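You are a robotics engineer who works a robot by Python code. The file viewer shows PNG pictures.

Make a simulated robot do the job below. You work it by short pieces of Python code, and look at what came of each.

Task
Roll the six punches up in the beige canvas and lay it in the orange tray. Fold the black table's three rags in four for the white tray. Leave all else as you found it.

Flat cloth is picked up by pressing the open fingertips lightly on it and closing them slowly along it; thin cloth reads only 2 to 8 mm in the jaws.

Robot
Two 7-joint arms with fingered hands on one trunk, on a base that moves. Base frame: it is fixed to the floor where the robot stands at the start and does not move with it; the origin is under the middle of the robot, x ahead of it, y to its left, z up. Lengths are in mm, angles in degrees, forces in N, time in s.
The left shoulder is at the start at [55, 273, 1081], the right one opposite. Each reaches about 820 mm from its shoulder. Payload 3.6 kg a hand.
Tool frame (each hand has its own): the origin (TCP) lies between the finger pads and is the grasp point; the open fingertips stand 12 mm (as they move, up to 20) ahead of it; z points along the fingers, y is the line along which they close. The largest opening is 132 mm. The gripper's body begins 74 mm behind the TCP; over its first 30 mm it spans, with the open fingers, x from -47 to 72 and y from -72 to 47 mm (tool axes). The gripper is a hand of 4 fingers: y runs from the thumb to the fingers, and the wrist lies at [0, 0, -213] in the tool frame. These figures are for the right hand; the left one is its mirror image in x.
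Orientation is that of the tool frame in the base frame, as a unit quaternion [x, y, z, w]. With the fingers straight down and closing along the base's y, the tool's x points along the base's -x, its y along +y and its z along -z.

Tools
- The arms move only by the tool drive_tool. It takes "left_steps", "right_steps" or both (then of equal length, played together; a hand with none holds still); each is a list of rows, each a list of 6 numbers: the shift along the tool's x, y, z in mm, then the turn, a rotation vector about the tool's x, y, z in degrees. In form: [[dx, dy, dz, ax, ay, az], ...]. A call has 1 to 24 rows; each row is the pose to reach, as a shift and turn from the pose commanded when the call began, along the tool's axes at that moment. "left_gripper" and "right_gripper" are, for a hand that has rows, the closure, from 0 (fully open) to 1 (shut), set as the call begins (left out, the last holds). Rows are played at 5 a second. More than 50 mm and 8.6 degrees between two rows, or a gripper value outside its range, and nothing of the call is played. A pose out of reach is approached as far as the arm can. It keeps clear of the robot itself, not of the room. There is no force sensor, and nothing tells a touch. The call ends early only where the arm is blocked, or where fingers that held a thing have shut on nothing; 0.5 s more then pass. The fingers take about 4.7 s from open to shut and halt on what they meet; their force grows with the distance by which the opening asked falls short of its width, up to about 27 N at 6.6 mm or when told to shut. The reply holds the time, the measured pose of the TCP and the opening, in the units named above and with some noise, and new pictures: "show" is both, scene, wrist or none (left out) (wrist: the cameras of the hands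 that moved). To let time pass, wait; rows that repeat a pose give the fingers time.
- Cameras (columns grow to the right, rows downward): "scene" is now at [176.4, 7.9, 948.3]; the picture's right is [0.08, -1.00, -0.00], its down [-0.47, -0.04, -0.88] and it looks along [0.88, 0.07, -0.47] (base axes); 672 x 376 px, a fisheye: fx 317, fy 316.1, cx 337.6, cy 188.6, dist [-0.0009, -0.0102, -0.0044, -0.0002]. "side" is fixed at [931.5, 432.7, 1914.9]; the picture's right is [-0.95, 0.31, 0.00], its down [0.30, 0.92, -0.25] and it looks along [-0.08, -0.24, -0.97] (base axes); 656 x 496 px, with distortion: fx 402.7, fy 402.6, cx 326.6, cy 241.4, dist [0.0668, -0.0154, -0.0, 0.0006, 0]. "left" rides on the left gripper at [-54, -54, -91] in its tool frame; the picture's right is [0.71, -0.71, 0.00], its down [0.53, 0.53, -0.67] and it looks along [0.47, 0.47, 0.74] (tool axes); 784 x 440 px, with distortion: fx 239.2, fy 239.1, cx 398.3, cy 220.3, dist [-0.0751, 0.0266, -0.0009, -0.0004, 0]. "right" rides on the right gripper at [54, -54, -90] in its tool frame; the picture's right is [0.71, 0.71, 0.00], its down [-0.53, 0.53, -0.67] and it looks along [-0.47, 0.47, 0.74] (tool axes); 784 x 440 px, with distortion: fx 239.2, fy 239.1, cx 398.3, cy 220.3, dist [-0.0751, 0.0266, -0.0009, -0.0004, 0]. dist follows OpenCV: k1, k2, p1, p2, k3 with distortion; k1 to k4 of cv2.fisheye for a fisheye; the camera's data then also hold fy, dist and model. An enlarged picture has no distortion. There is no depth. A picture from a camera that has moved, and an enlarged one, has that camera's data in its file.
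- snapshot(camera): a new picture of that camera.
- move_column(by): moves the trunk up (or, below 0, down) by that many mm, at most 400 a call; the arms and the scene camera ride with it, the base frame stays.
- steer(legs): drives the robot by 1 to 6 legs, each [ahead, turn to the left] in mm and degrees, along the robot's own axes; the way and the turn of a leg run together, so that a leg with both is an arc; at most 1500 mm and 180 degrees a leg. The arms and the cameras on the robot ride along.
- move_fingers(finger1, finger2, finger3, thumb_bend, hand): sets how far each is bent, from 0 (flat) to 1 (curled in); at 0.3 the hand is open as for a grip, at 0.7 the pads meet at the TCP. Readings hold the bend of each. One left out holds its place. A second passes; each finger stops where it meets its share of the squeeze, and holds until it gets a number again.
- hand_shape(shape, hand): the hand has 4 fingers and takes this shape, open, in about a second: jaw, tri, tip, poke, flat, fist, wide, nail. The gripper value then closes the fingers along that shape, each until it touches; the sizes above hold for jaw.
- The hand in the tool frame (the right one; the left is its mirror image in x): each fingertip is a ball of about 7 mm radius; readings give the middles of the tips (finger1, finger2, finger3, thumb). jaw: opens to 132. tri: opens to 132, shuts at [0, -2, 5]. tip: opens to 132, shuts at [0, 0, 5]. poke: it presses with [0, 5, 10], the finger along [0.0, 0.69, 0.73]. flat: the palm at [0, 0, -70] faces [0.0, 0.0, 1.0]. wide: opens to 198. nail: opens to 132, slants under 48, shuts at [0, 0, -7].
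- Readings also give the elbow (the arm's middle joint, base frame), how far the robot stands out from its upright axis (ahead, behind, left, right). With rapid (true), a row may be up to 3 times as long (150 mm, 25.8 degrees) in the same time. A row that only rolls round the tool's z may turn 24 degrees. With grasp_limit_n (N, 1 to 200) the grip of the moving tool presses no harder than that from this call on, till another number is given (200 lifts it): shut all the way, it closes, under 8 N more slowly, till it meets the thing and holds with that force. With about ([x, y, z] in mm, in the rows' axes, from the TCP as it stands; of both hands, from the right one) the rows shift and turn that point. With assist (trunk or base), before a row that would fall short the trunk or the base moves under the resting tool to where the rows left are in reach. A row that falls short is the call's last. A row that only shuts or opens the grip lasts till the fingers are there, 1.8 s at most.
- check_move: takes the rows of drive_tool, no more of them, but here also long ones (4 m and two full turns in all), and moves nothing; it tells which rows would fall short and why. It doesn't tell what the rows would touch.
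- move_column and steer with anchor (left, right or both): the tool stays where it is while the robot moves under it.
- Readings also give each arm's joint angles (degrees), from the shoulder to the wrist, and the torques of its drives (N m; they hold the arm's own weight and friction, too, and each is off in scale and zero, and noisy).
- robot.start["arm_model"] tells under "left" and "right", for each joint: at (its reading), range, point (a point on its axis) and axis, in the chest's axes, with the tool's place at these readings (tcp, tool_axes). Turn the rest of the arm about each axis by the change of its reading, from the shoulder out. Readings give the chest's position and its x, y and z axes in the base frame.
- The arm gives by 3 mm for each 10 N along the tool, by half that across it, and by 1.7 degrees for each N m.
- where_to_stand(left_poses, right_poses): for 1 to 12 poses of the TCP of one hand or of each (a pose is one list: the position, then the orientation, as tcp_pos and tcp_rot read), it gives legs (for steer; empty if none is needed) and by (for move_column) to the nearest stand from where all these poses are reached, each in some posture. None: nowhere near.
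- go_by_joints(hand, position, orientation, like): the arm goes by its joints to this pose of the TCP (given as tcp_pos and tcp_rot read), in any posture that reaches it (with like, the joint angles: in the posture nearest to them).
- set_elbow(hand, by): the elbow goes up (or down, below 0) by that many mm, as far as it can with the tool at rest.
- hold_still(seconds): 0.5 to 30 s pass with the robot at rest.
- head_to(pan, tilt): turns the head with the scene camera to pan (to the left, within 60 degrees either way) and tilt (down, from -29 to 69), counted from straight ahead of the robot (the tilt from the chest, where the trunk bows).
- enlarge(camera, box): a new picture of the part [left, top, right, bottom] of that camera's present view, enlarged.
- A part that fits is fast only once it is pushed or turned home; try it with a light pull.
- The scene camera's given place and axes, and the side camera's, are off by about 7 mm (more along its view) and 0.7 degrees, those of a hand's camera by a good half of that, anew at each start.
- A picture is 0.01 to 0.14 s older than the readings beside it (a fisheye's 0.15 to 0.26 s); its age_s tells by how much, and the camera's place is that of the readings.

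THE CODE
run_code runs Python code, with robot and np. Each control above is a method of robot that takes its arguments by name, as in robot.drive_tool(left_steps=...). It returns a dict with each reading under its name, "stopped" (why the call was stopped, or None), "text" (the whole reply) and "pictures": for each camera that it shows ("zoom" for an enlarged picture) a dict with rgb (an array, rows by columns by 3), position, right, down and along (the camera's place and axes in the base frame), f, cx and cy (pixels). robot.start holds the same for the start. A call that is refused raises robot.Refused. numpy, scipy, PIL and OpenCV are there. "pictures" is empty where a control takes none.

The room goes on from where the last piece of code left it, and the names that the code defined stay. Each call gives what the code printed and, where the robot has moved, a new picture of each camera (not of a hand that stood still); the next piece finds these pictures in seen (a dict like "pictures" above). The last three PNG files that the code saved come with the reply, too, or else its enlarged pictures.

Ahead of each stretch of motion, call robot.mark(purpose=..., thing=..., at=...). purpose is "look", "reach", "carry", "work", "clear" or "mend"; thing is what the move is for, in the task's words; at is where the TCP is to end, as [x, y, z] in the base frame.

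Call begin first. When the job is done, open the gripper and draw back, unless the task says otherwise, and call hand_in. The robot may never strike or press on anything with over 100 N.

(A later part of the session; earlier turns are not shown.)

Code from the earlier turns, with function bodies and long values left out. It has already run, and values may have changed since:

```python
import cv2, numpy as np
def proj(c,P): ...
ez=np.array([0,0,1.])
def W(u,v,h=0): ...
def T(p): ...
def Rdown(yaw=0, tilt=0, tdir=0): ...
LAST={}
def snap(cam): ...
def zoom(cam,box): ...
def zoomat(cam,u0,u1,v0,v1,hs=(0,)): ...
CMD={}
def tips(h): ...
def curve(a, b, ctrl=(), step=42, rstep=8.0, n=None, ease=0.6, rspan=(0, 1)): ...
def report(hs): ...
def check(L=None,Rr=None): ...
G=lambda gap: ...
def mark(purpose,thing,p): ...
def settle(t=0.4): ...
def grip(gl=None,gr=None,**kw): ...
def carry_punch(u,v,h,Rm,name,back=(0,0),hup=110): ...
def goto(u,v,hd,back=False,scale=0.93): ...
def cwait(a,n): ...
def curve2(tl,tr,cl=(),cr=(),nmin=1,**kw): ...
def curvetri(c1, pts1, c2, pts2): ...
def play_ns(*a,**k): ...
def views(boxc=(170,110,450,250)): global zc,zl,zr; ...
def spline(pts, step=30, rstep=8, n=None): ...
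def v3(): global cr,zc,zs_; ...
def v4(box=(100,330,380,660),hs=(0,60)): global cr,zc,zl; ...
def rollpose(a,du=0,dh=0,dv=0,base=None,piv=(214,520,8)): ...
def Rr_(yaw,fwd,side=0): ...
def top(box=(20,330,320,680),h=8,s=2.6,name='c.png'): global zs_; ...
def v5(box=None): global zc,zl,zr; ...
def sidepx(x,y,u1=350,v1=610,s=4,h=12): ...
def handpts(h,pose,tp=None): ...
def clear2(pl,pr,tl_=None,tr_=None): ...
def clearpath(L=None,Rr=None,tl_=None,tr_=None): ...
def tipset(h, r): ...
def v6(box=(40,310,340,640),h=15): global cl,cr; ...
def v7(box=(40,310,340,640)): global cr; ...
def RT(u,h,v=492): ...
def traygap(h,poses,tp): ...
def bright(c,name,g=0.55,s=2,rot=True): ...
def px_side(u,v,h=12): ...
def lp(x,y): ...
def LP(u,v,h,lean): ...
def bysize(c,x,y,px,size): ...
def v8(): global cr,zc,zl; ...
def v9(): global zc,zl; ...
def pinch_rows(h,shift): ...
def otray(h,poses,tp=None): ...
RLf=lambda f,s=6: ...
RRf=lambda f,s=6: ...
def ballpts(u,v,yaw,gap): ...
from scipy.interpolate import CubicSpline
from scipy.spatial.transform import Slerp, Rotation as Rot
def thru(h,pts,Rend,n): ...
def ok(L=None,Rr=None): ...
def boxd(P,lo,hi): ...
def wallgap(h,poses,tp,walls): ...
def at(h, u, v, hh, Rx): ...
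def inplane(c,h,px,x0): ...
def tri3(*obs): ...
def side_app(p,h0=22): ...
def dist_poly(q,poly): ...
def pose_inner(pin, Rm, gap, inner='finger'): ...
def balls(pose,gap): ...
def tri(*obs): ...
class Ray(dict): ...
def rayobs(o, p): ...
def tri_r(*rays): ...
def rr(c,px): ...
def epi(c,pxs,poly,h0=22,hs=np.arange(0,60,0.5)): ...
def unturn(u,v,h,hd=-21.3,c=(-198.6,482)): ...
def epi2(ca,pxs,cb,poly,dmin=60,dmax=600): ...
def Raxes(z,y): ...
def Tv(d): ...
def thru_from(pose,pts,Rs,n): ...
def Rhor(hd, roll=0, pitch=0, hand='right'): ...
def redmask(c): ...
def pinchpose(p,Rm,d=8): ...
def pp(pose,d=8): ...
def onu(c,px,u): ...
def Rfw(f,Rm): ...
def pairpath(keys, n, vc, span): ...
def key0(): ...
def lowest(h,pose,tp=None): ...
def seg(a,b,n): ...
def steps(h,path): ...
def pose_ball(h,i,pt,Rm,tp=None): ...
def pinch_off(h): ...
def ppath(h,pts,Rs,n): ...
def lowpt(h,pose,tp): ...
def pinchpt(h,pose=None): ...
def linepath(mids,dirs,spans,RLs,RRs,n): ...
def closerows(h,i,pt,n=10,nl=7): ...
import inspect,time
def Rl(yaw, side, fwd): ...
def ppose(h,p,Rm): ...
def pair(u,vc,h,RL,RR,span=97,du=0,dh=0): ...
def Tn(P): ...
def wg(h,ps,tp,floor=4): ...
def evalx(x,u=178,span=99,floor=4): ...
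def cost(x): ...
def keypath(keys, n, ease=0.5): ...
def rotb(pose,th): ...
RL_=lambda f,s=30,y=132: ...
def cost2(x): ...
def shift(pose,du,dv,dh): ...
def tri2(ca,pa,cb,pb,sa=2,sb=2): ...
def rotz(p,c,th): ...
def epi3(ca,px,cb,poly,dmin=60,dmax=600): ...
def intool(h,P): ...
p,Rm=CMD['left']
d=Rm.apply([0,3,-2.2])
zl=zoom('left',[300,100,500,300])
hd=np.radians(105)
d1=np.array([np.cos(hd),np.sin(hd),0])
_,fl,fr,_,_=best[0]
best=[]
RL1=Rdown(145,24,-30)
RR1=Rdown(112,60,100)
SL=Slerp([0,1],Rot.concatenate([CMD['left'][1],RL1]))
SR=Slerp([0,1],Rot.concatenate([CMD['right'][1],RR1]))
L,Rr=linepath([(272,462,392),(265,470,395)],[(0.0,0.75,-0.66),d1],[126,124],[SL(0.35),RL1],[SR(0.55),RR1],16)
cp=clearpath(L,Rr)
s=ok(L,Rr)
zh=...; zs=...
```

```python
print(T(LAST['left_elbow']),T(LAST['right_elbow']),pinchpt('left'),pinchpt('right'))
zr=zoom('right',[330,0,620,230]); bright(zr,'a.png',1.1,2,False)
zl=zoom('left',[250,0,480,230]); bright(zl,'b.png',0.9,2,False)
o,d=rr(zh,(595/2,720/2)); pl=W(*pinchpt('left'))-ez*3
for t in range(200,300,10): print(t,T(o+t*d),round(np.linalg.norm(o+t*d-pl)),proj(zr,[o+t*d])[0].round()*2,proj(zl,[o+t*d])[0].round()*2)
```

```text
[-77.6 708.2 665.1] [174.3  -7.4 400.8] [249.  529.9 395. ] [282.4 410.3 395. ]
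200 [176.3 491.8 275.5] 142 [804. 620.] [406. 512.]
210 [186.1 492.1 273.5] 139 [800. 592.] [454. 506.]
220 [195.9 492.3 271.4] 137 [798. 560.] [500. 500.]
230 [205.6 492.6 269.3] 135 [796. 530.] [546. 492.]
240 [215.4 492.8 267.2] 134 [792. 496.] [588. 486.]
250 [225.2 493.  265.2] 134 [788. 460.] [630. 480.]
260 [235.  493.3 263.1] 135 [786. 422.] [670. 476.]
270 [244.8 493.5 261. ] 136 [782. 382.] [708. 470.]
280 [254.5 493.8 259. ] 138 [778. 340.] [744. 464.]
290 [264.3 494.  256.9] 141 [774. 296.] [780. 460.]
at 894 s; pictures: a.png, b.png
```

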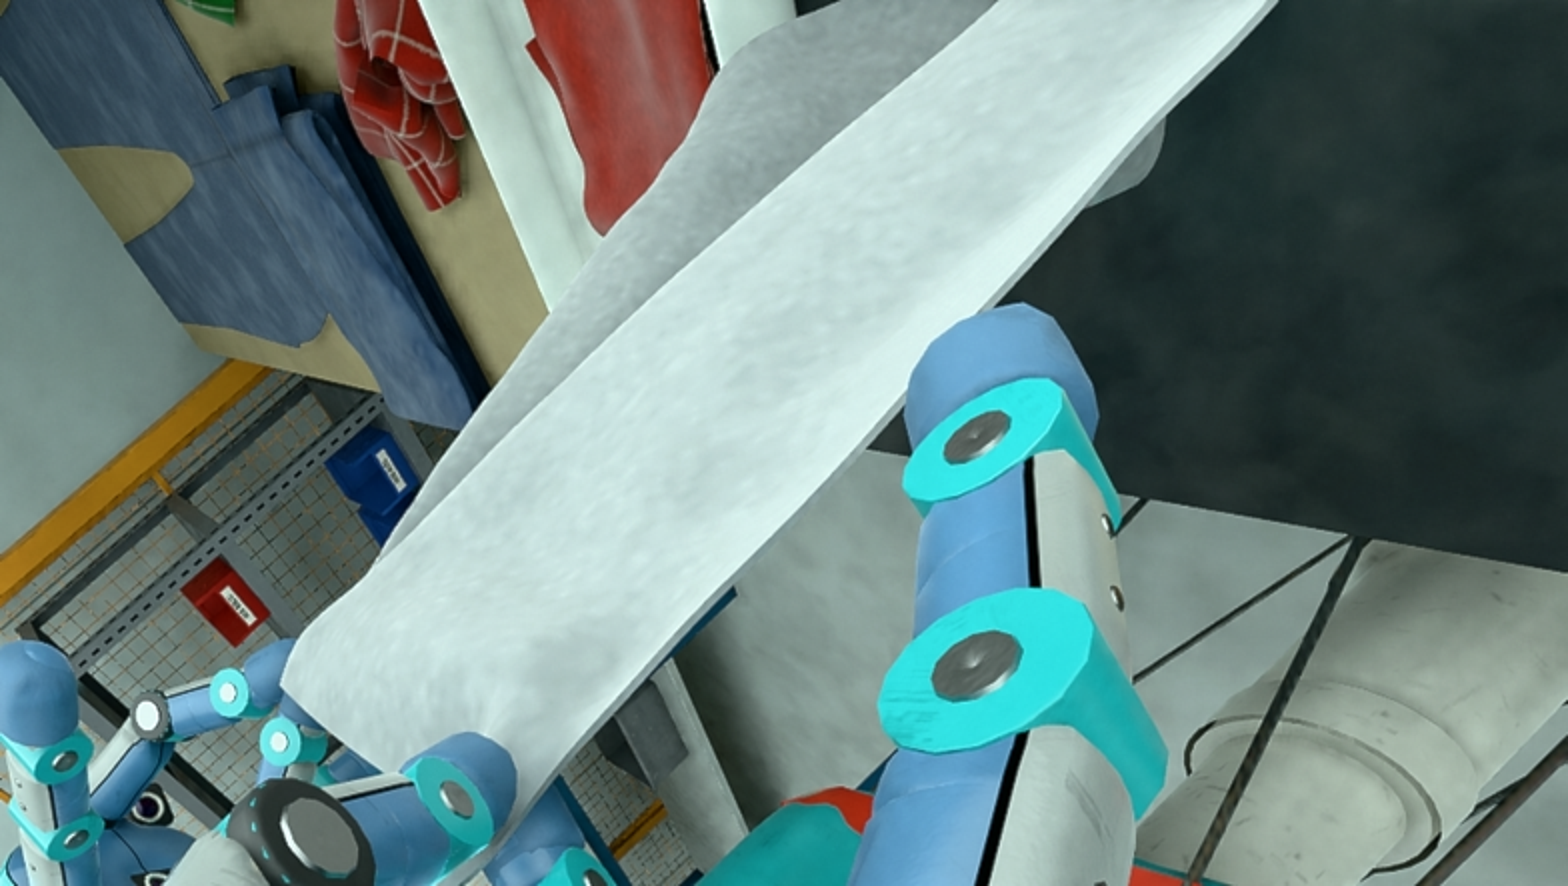

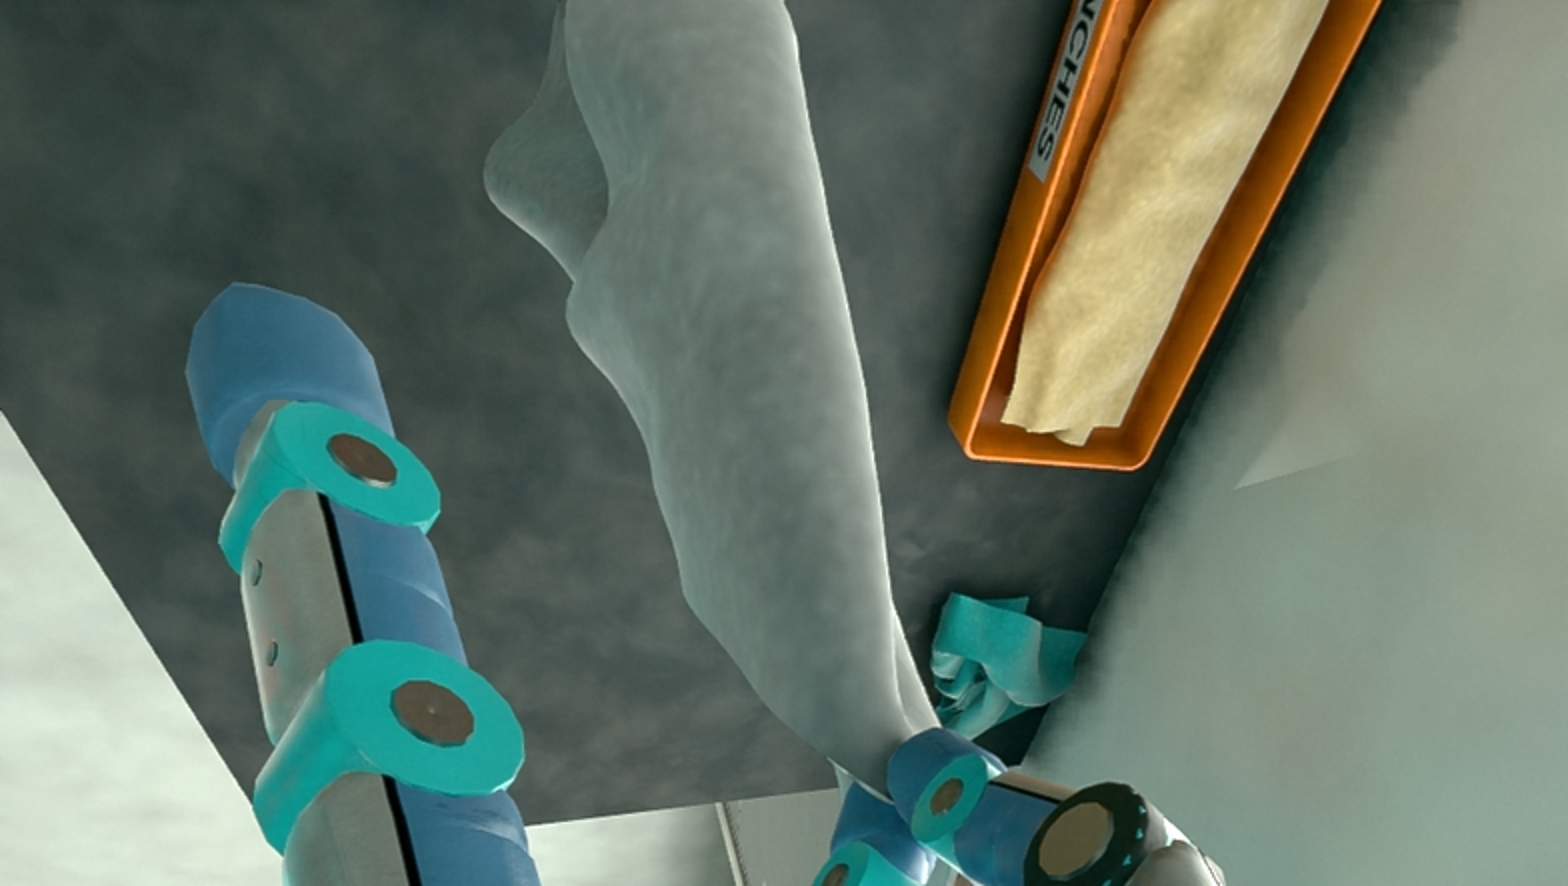

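```python
Mq=pinchpt('left')
def arcpath(Mq,dirs,rad,RRs,RL,n):
    b=pinchpt('right'); d0=(b-Mq); r0=np.linalg.norm(d0); D=np.array([d0/r0]+[np.array(d)/np.linalg.norm(d) for d in dirs]); t=np.linspace(0,1,len(D))
    cd=CubicSpline(t,D,bc_type='natural'); sr=Slerp(t,Rot.concatenate([CMD['right'][1]]+RRs)); sl=Slerp([0,1],Rot.concatenate([CMD['left'][1],RL])); L=[];Rr=[]
    for x in np.linspace(0,1,n+1)[1:]:
        x=min(1,0.5*x+0.5*(3*x*x-2*x**3)); e=cd(x); e/=np.linalg.norm(e)
        L.append(ppose('left',Mq,sl(x))); Rr.append(ppose('right',Mq+e*(r0+(rad-r0)*x),sr(x)))
    return L,Rr
L,Rr=arcpath(Mq,[(24,-100,-68),(12,-54,-111)],124,[Rhor(102,-4,2),Rhor(98,-10,-26)],Rdown(165,24,-30),13)
cp=clearpath(L,Rr); s=ok(L,Rr); print(cp,steps('right',Rr),s[:300])
if s.startswith('every') and min(cp)>=22:
    mark('work','grey rag: fold in half',Rr[-1][0]); play_ns(L,Rr); time.sleep(2)
    zh=zoomat('scene',220,280,440,560,hs=(200,410)); bright(zh,'b.png',0.7,2,False)
    zs=zoomat('side',190,320,420,580,hs=(200,400)); bright(zs,'c.png',1.0,2,False)
    zr=zoom('right',[280,60,560,300]); bright(zr,'a.png',1.0,2,False)
```

```text
[47, 51, 56, 61, 66, 68, 69, 71, 72, 74, 76, 77, 78] (np.float64(13.5), np.float64(5.5)) every row is in reach
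left fingertips at the last pose, as now bent (base frame): [[699.0, 310.0, 1215.0], [771.0, 272.0, 1241.0], [840.0, 243.0, 1282.0], [774.0, 279.0, 1241.0]]
right fingertips at the last pose, as now bent (base frame): [[791.0, 248.0, 1063.0], [770.0, 221.0, 1130.0], [760.0, 185
left tcp [245.6 530.5 401.9] err [-0.4  0.2 -0.6] rot err 0.3 gap 0.0 tip h [369.3 394.4 435.5 396. ] q [ 151.   24. -125.   82.  -17.   48.  106.]
right tcp [264.7 469.9 282.2] err [-0.1 -0.2  0.6] rot err 0.5 gap 0.0 tip h [218.  284.9 350.5 285. ] q [  14.   14.    1.  105.  121.  -62. -171.]
at 899 s; pictures: scene, right, left, side, b.png, c.png, a.png
```

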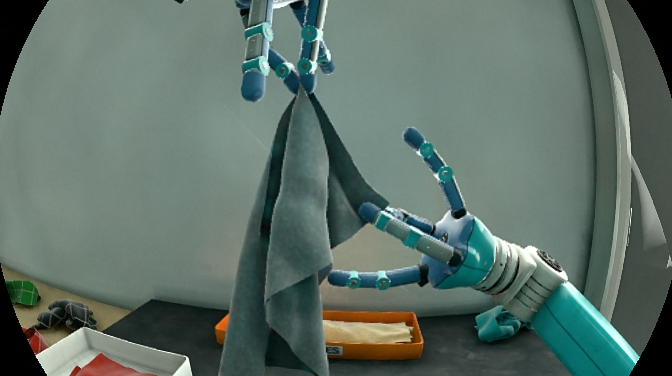

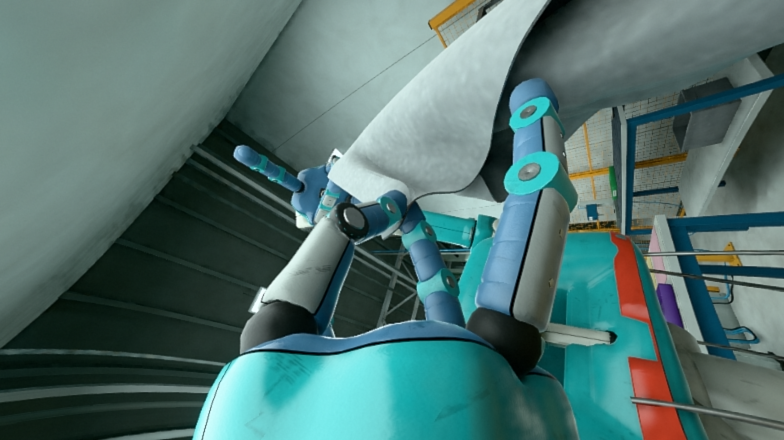

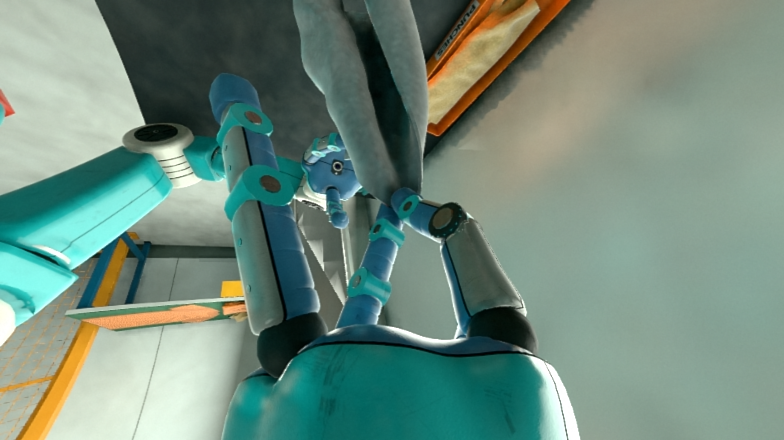

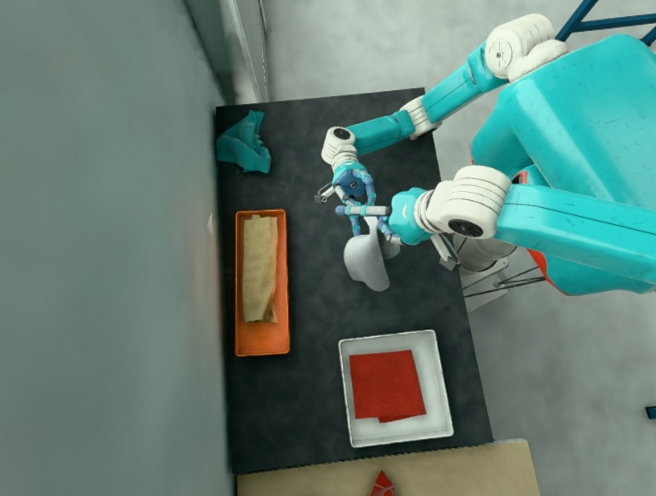

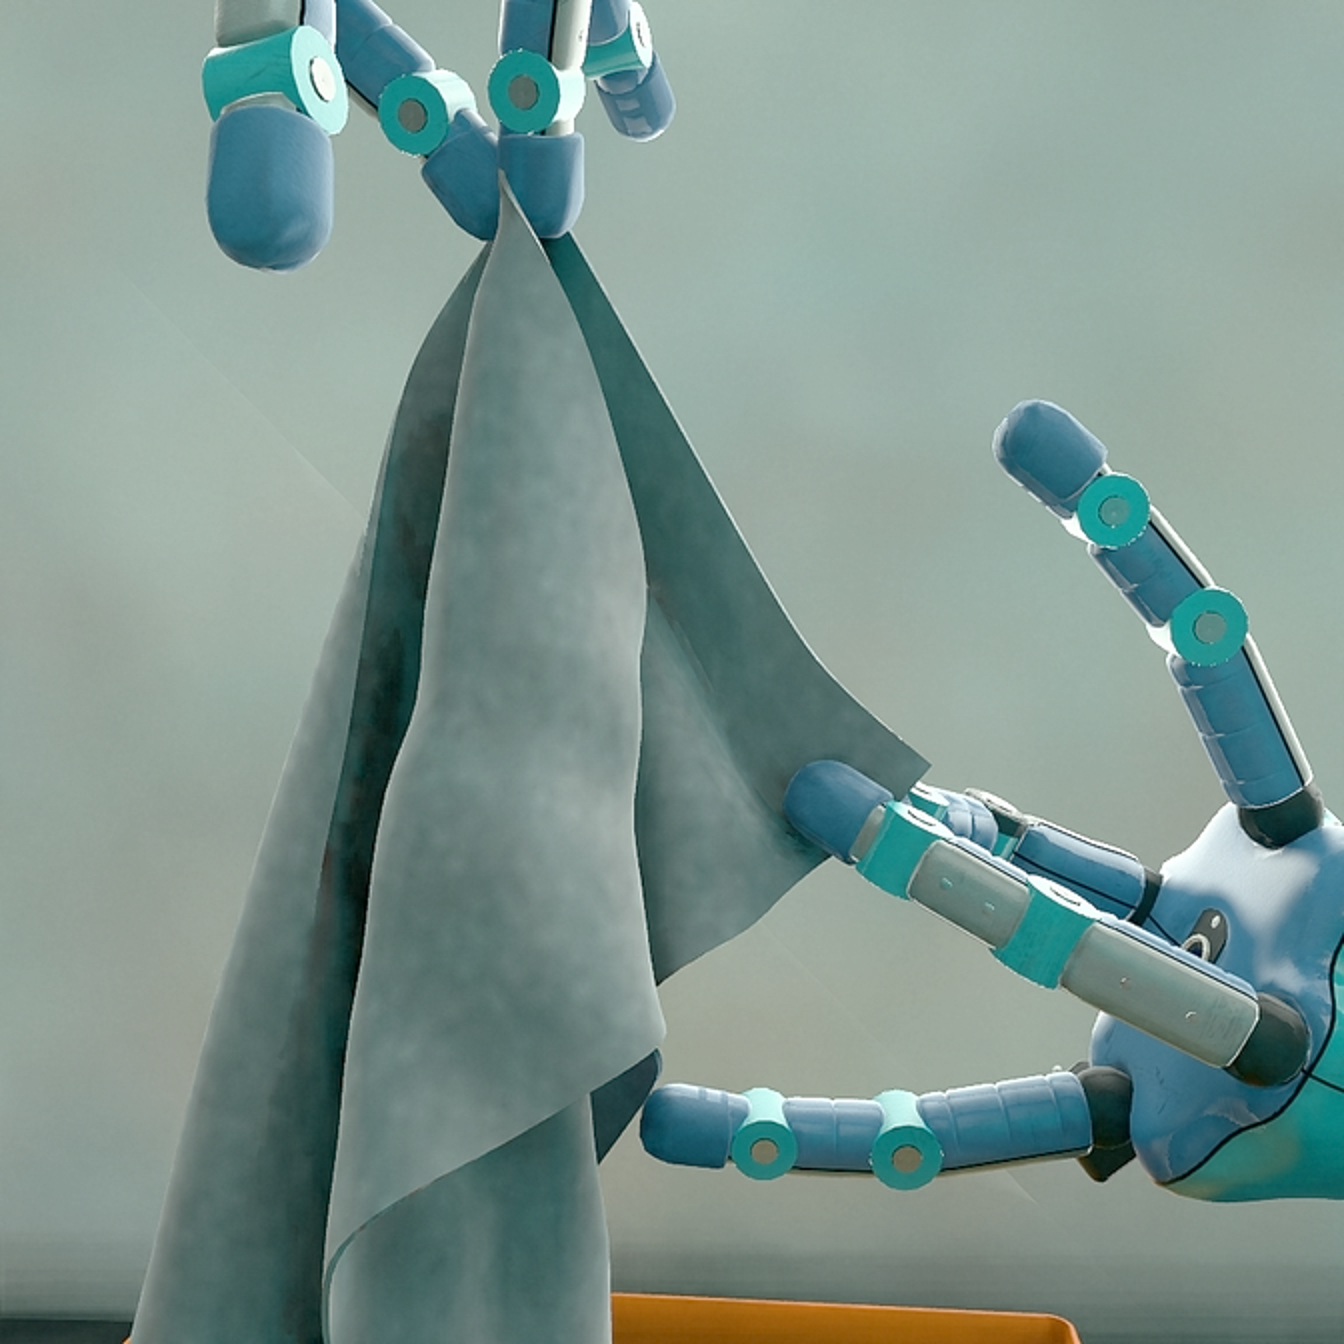

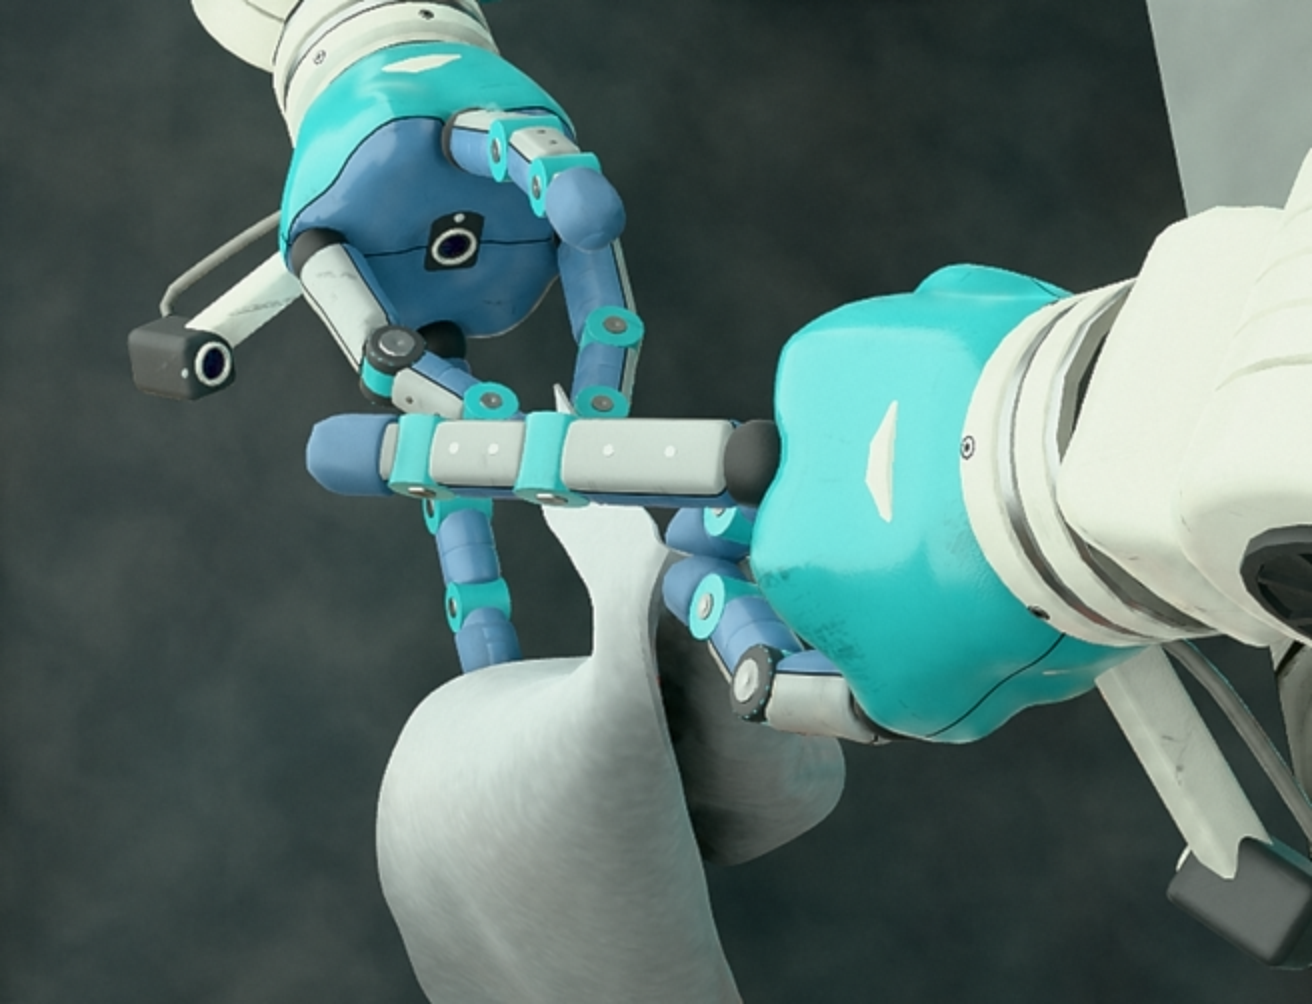

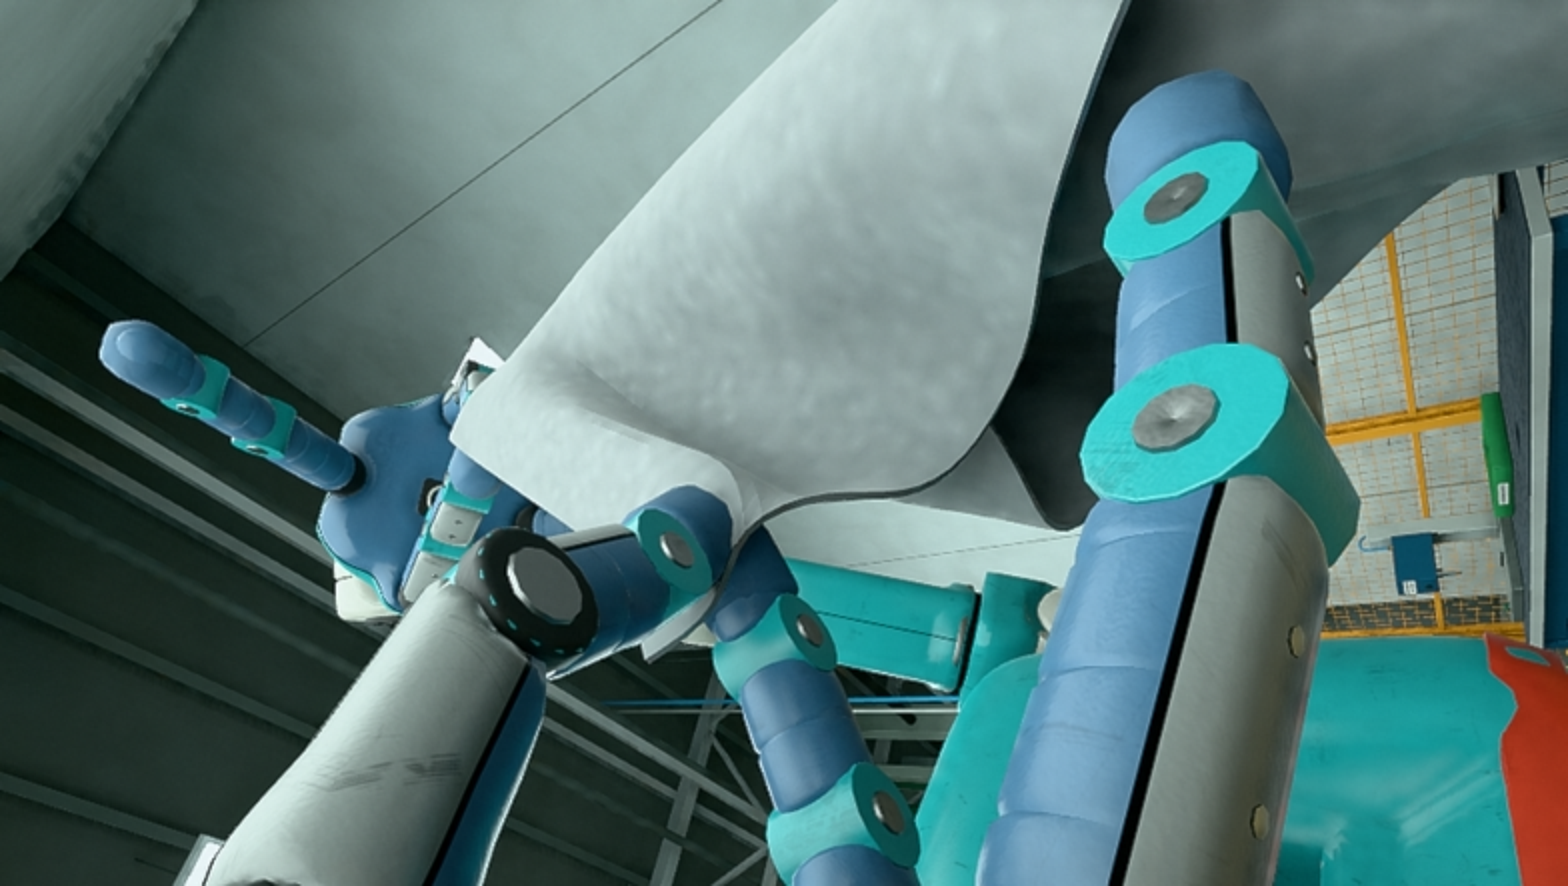

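```python
zh2=zoom('scene',[290,190,390,310]); bright(zh2,'b.png',0.6,2,False)
zr2=zoom('right',[400,140,520,240]); bright(zr2,'a.png',0.6,2,False)
print(T(zr['position']),T(zh['position']),pinchpt('right'))
print(tri2(zh,(665,1030),zr,(1055,528)))
hemH=np.array([(505,180),(560,280),(600,380),(635,500),(647,590),(640,720),(637,850),(650,960),(665,1030),(590,1093),(450,1175),(340,1250)])/2
for px in ((800,505),(900,505),(980,515),(1055,528),(1020,480),(990,428)):
    P,e=epi3(zr,np.array(px)/2,zh,hemH,60,400); print(px,T(P),round(e,1))
```

```text
[338.  413.9 201.4] [-19.3 487.  316.1] [260.3 475.3 284.4]
(array([220.5, 500.1, 249.8]), [1.5, 1.5])
(800, 505) [233.  505.6 297. ] 0.1
(900, 505) [227.2 505.7 278. ] 0.3
(980, 515) [222.7 503.7 264. ] 0.3
(1055, 528) [219.4 500.9 251.8] 0.3
(1020, 480) [231.5 502.6 253.3] 0.4
(990, 428) [243.2 504.3 253.6] 0.3
at 899 s; pictures: b.png, a.png
```

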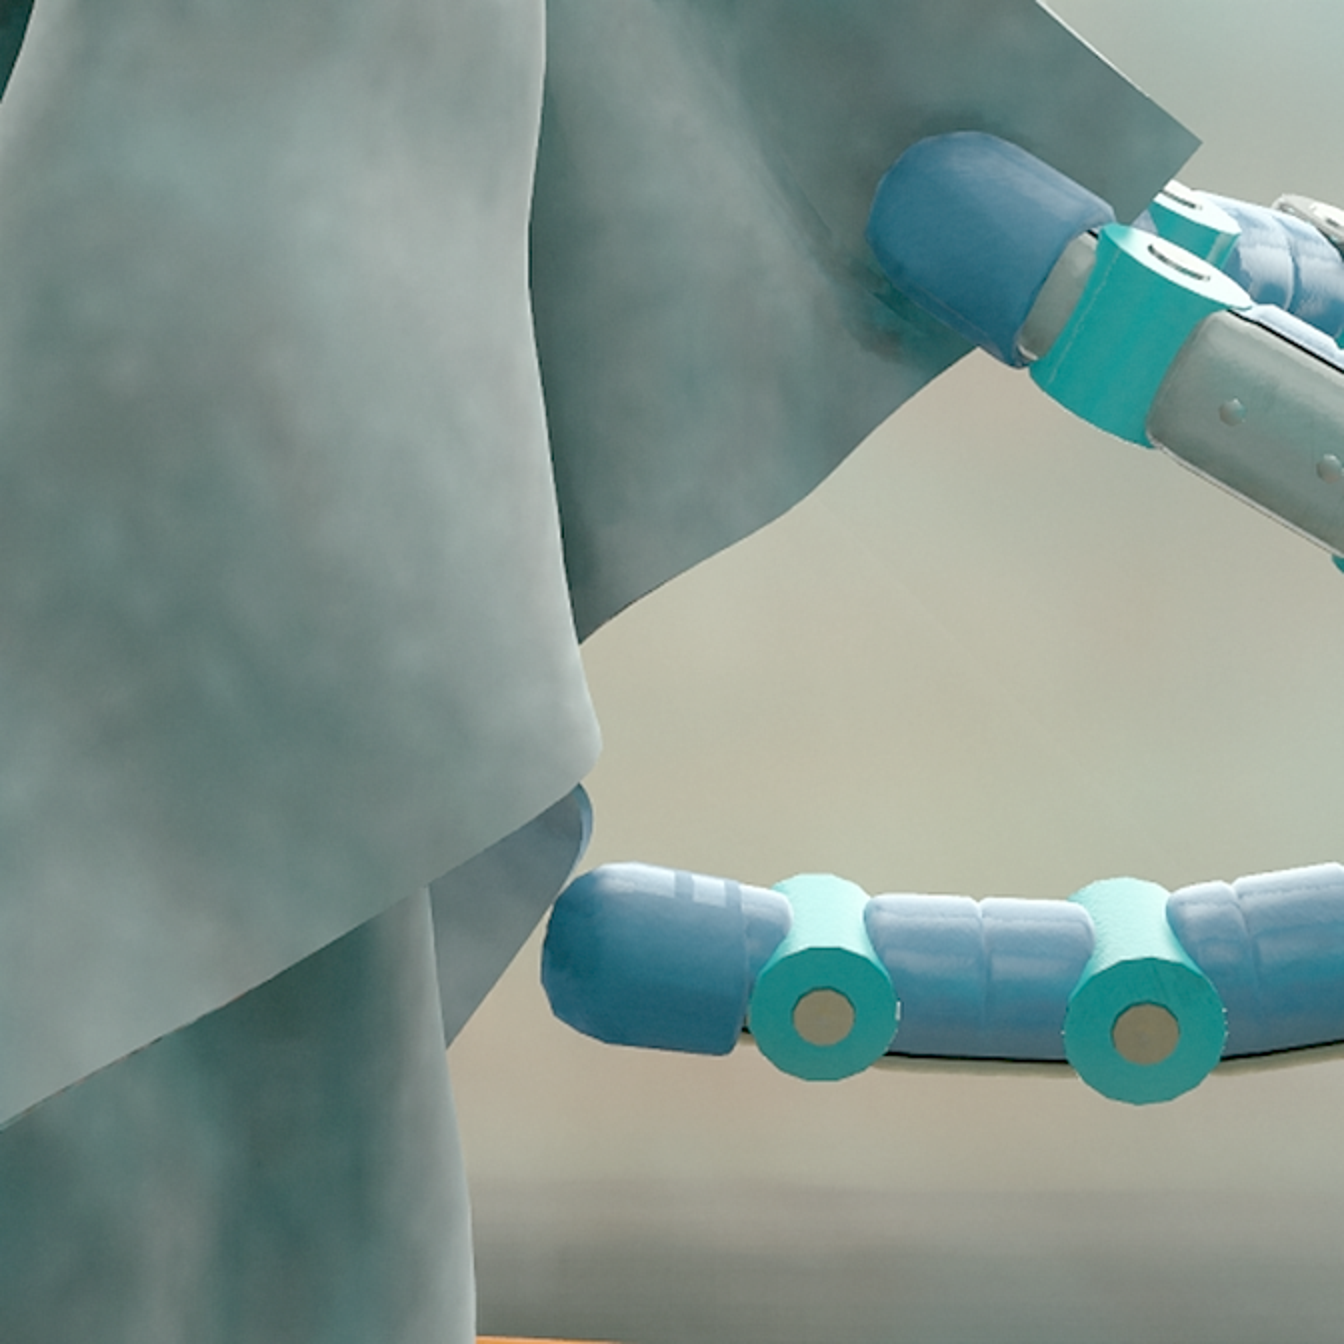

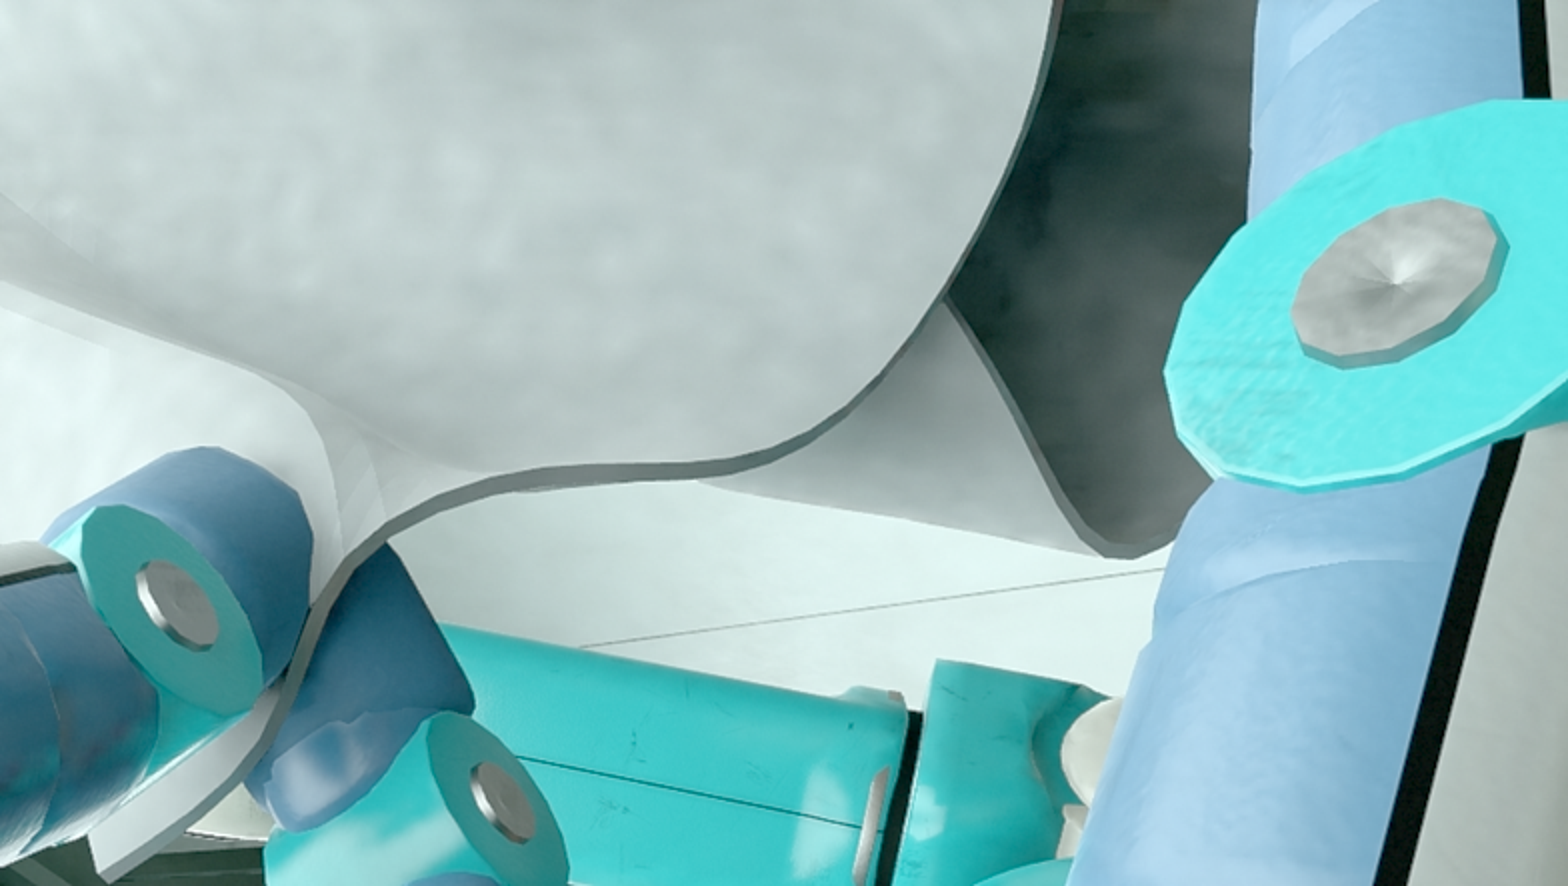

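```python
import time, inspect
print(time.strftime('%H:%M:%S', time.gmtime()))
report()
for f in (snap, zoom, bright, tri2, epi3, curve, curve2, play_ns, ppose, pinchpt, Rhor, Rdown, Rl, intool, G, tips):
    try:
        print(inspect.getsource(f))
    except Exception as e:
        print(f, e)
```

```text
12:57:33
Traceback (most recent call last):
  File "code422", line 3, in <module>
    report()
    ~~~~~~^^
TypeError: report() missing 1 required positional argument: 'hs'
at 899 s; pictures: none, as the robot has not moved
```

```python
report(['left','right'])
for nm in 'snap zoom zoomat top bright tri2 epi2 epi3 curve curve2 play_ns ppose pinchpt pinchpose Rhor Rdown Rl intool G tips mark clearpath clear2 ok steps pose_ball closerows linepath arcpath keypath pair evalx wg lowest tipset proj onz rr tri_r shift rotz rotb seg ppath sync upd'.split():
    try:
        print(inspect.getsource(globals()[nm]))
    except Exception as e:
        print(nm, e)
```

```text
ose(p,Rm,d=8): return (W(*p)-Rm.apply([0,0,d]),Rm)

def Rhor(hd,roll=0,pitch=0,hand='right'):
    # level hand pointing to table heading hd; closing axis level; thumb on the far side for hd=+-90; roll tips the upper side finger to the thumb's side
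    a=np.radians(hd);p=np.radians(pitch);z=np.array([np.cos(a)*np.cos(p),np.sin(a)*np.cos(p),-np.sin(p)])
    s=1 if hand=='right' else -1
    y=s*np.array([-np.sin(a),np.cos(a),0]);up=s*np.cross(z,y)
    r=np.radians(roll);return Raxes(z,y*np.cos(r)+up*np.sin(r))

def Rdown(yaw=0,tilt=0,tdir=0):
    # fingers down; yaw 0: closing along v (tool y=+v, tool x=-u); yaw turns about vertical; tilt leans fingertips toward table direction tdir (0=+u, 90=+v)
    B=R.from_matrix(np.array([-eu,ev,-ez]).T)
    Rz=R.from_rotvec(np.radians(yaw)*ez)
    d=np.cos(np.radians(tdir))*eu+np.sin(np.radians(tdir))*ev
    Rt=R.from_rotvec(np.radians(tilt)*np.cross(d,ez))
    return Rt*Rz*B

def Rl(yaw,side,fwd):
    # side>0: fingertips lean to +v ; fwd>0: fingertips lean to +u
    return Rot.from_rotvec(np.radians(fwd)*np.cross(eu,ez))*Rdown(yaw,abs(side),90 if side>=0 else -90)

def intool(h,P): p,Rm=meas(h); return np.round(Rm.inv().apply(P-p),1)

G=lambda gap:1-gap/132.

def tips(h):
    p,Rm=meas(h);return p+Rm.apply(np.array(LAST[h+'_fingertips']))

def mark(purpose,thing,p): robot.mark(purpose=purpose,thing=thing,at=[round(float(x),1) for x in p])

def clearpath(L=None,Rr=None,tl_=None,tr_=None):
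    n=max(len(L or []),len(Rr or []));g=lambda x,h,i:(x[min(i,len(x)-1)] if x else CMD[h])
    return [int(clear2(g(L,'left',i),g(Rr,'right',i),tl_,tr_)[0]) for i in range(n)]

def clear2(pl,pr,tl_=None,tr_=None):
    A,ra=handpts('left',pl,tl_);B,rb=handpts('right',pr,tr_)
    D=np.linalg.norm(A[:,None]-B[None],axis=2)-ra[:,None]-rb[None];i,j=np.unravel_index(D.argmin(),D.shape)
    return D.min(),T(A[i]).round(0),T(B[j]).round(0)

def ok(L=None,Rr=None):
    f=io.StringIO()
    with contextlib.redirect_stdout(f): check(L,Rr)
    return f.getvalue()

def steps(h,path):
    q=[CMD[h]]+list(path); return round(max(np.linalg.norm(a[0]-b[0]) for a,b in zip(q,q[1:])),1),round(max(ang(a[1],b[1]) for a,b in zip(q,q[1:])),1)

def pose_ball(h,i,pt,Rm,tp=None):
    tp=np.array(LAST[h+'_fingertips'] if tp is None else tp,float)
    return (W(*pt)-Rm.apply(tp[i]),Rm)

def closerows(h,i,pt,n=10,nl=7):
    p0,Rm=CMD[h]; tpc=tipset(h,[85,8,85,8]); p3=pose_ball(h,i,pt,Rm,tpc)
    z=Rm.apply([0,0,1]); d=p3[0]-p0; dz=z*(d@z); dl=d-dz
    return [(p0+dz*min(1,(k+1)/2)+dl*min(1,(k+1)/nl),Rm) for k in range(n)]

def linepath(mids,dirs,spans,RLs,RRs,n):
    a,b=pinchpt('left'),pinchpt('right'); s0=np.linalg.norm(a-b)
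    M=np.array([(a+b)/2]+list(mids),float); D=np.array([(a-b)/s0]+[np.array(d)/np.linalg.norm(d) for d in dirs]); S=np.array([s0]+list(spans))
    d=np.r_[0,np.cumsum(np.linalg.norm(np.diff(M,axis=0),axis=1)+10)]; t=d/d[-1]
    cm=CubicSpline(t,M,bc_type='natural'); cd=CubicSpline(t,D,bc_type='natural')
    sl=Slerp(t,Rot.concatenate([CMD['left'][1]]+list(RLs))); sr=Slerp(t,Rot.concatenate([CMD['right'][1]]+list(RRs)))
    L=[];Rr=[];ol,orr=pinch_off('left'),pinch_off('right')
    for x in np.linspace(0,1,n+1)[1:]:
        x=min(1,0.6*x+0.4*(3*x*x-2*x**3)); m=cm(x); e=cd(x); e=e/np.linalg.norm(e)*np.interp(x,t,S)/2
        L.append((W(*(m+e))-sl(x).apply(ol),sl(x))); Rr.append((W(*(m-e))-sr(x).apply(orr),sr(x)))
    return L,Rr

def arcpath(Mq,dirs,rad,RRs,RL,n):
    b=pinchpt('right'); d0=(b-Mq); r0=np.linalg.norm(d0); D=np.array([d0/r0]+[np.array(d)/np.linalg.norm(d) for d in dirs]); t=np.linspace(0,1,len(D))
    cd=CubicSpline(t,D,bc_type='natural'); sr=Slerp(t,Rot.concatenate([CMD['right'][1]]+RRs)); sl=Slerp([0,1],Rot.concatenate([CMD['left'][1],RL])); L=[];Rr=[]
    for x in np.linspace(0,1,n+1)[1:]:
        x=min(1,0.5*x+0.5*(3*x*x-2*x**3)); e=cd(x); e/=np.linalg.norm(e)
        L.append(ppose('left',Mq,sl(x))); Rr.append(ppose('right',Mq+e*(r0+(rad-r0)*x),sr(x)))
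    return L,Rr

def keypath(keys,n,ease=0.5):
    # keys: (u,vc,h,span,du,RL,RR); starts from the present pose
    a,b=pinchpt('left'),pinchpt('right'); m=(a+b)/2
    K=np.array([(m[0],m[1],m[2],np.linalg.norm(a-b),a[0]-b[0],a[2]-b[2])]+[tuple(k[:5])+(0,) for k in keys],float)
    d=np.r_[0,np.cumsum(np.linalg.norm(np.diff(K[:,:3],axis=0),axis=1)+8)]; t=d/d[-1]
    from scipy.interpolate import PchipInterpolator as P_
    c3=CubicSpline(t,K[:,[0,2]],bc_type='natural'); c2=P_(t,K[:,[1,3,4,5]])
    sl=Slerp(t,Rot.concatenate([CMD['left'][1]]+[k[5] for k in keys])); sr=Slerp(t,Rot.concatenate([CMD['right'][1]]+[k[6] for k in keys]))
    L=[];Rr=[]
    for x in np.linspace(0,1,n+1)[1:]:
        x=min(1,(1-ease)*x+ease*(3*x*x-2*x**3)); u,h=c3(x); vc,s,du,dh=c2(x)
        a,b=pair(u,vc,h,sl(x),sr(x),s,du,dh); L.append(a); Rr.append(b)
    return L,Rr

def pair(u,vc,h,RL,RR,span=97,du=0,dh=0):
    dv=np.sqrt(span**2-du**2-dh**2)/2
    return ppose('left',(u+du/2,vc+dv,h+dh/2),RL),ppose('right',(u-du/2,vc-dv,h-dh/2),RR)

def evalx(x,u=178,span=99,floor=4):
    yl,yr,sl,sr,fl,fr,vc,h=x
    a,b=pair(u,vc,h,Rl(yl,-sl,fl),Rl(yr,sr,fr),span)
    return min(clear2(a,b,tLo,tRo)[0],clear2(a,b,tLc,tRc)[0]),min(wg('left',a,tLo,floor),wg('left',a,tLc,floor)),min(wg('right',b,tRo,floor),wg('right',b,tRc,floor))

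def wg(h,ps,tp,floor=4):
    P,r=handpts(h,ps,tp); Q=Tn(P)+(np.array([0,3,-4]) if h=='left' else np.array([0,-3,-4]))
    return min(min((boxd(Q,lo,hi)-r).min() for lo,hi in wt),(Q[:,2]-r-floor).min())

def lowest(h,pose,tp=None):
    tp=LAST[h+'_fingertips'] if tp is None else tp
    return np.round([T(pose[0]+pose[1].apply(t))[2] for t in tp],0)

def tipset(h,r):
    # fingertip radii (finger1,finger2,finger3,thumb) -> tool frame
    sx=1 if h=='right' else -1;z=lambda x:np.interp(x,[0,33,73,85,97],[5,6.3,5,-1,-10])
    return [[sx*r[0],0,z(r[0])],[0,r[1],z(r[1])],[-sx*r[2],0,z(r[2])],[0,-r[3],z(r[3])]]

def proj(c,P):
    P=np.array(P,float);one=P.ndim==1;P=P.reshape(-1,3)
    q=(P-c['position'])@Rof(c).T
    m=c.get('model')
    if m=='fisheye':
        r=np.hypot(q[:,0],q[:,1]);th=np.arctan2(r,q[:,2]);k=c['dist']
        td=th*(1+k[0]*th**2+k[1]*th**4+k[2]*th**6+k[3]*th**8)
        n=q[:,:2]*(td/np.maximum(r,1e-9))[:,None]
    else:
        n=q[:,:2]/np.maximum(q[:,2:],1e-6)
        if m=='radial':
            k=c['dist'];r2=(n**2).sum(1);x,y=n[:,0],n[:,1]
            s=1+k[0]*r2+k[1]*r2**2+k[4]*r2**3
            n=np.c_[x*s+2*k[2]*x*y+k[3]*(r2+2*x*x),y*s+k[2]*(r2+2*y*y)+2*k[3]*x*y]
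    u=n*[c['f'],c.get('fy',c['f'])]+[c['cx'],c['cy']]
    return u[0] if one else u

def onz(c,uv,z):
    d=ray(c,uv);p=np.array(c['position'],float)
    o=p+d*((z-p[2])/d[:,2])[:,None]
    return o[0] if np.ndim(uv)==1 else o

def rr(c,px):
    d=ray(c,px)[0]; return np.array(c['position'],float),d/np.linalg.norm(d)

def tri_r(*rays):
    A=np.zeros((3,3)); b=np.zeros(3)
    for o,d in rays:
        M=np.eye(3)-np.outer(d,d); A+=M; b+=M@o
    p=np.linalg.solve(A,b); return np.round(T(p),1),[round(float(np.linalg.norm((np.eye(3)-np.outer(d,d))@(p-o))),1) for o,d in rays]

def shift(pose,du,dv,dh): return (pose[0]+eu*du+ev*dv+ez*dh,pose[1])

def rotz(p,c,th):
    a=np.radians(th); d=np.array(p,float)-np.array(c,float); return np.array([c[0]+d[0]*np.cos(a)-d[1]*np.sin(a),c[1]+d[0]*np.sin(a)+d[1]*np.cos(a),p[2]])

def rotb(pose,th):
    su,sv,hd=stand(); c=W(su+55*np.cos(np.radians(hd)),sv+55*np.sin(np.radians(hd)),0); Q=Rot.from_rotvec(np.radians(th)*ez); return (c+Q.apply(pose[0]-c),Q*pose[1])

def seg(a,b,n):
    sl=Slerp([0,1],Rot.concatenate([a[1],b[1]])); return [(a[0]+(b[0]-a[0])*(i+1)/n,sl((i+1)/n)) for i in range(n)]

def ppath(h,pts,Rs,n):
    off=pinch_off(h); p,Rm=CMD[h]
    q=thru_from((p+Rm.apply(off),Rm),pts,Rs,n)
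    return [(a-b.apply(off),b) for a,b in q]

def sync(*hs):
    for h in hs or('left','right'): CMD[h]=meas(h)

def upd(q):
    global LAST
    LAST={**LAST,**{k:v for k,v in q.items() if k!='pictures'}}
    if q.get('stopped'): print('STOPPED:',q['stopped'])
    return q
at 899 s; pictures: none, as the robot has not moved
```

```python
report(['left','right'])
```

```text
left tcp [245.6 530.5 401.9] err [-0.4  0.2 -0.6] rot err 0.3 gap 0.0 tip h [369.3 394.4 435.5 396. ] q [ 151.   24. -125.   82.  -17.   48.  106.]
right tcp [264.7 469.9 282.2] err [-0.1 -0.2  0.6] rot err 0.5 gap 0.0 tip h [218.  284.9 350.5 285. ] q [  14.   14.    1.  105.  121.  -62. -171.]
at 899 s; pictures: none, as the robot has not moved
```

```python
zs=zoomat('scene',200,290,440,570,hs=(200,420)); bright(zs,'a.png',0.7,2,False)
cr=snap('right'); bright(cr,'b.png',0.6,2,False)
cl=snap('left'); bright(cl,'c.png',0.6,2,False)
print(T(zs['position']),T(cr['position']),T(cl['position']))
```

```text
[-19.3 487.  316.1] [338.  413.9 201.4] [178.5 614.3 459.5]
at 899 s; pictures: a.png, b.png, c.png
```

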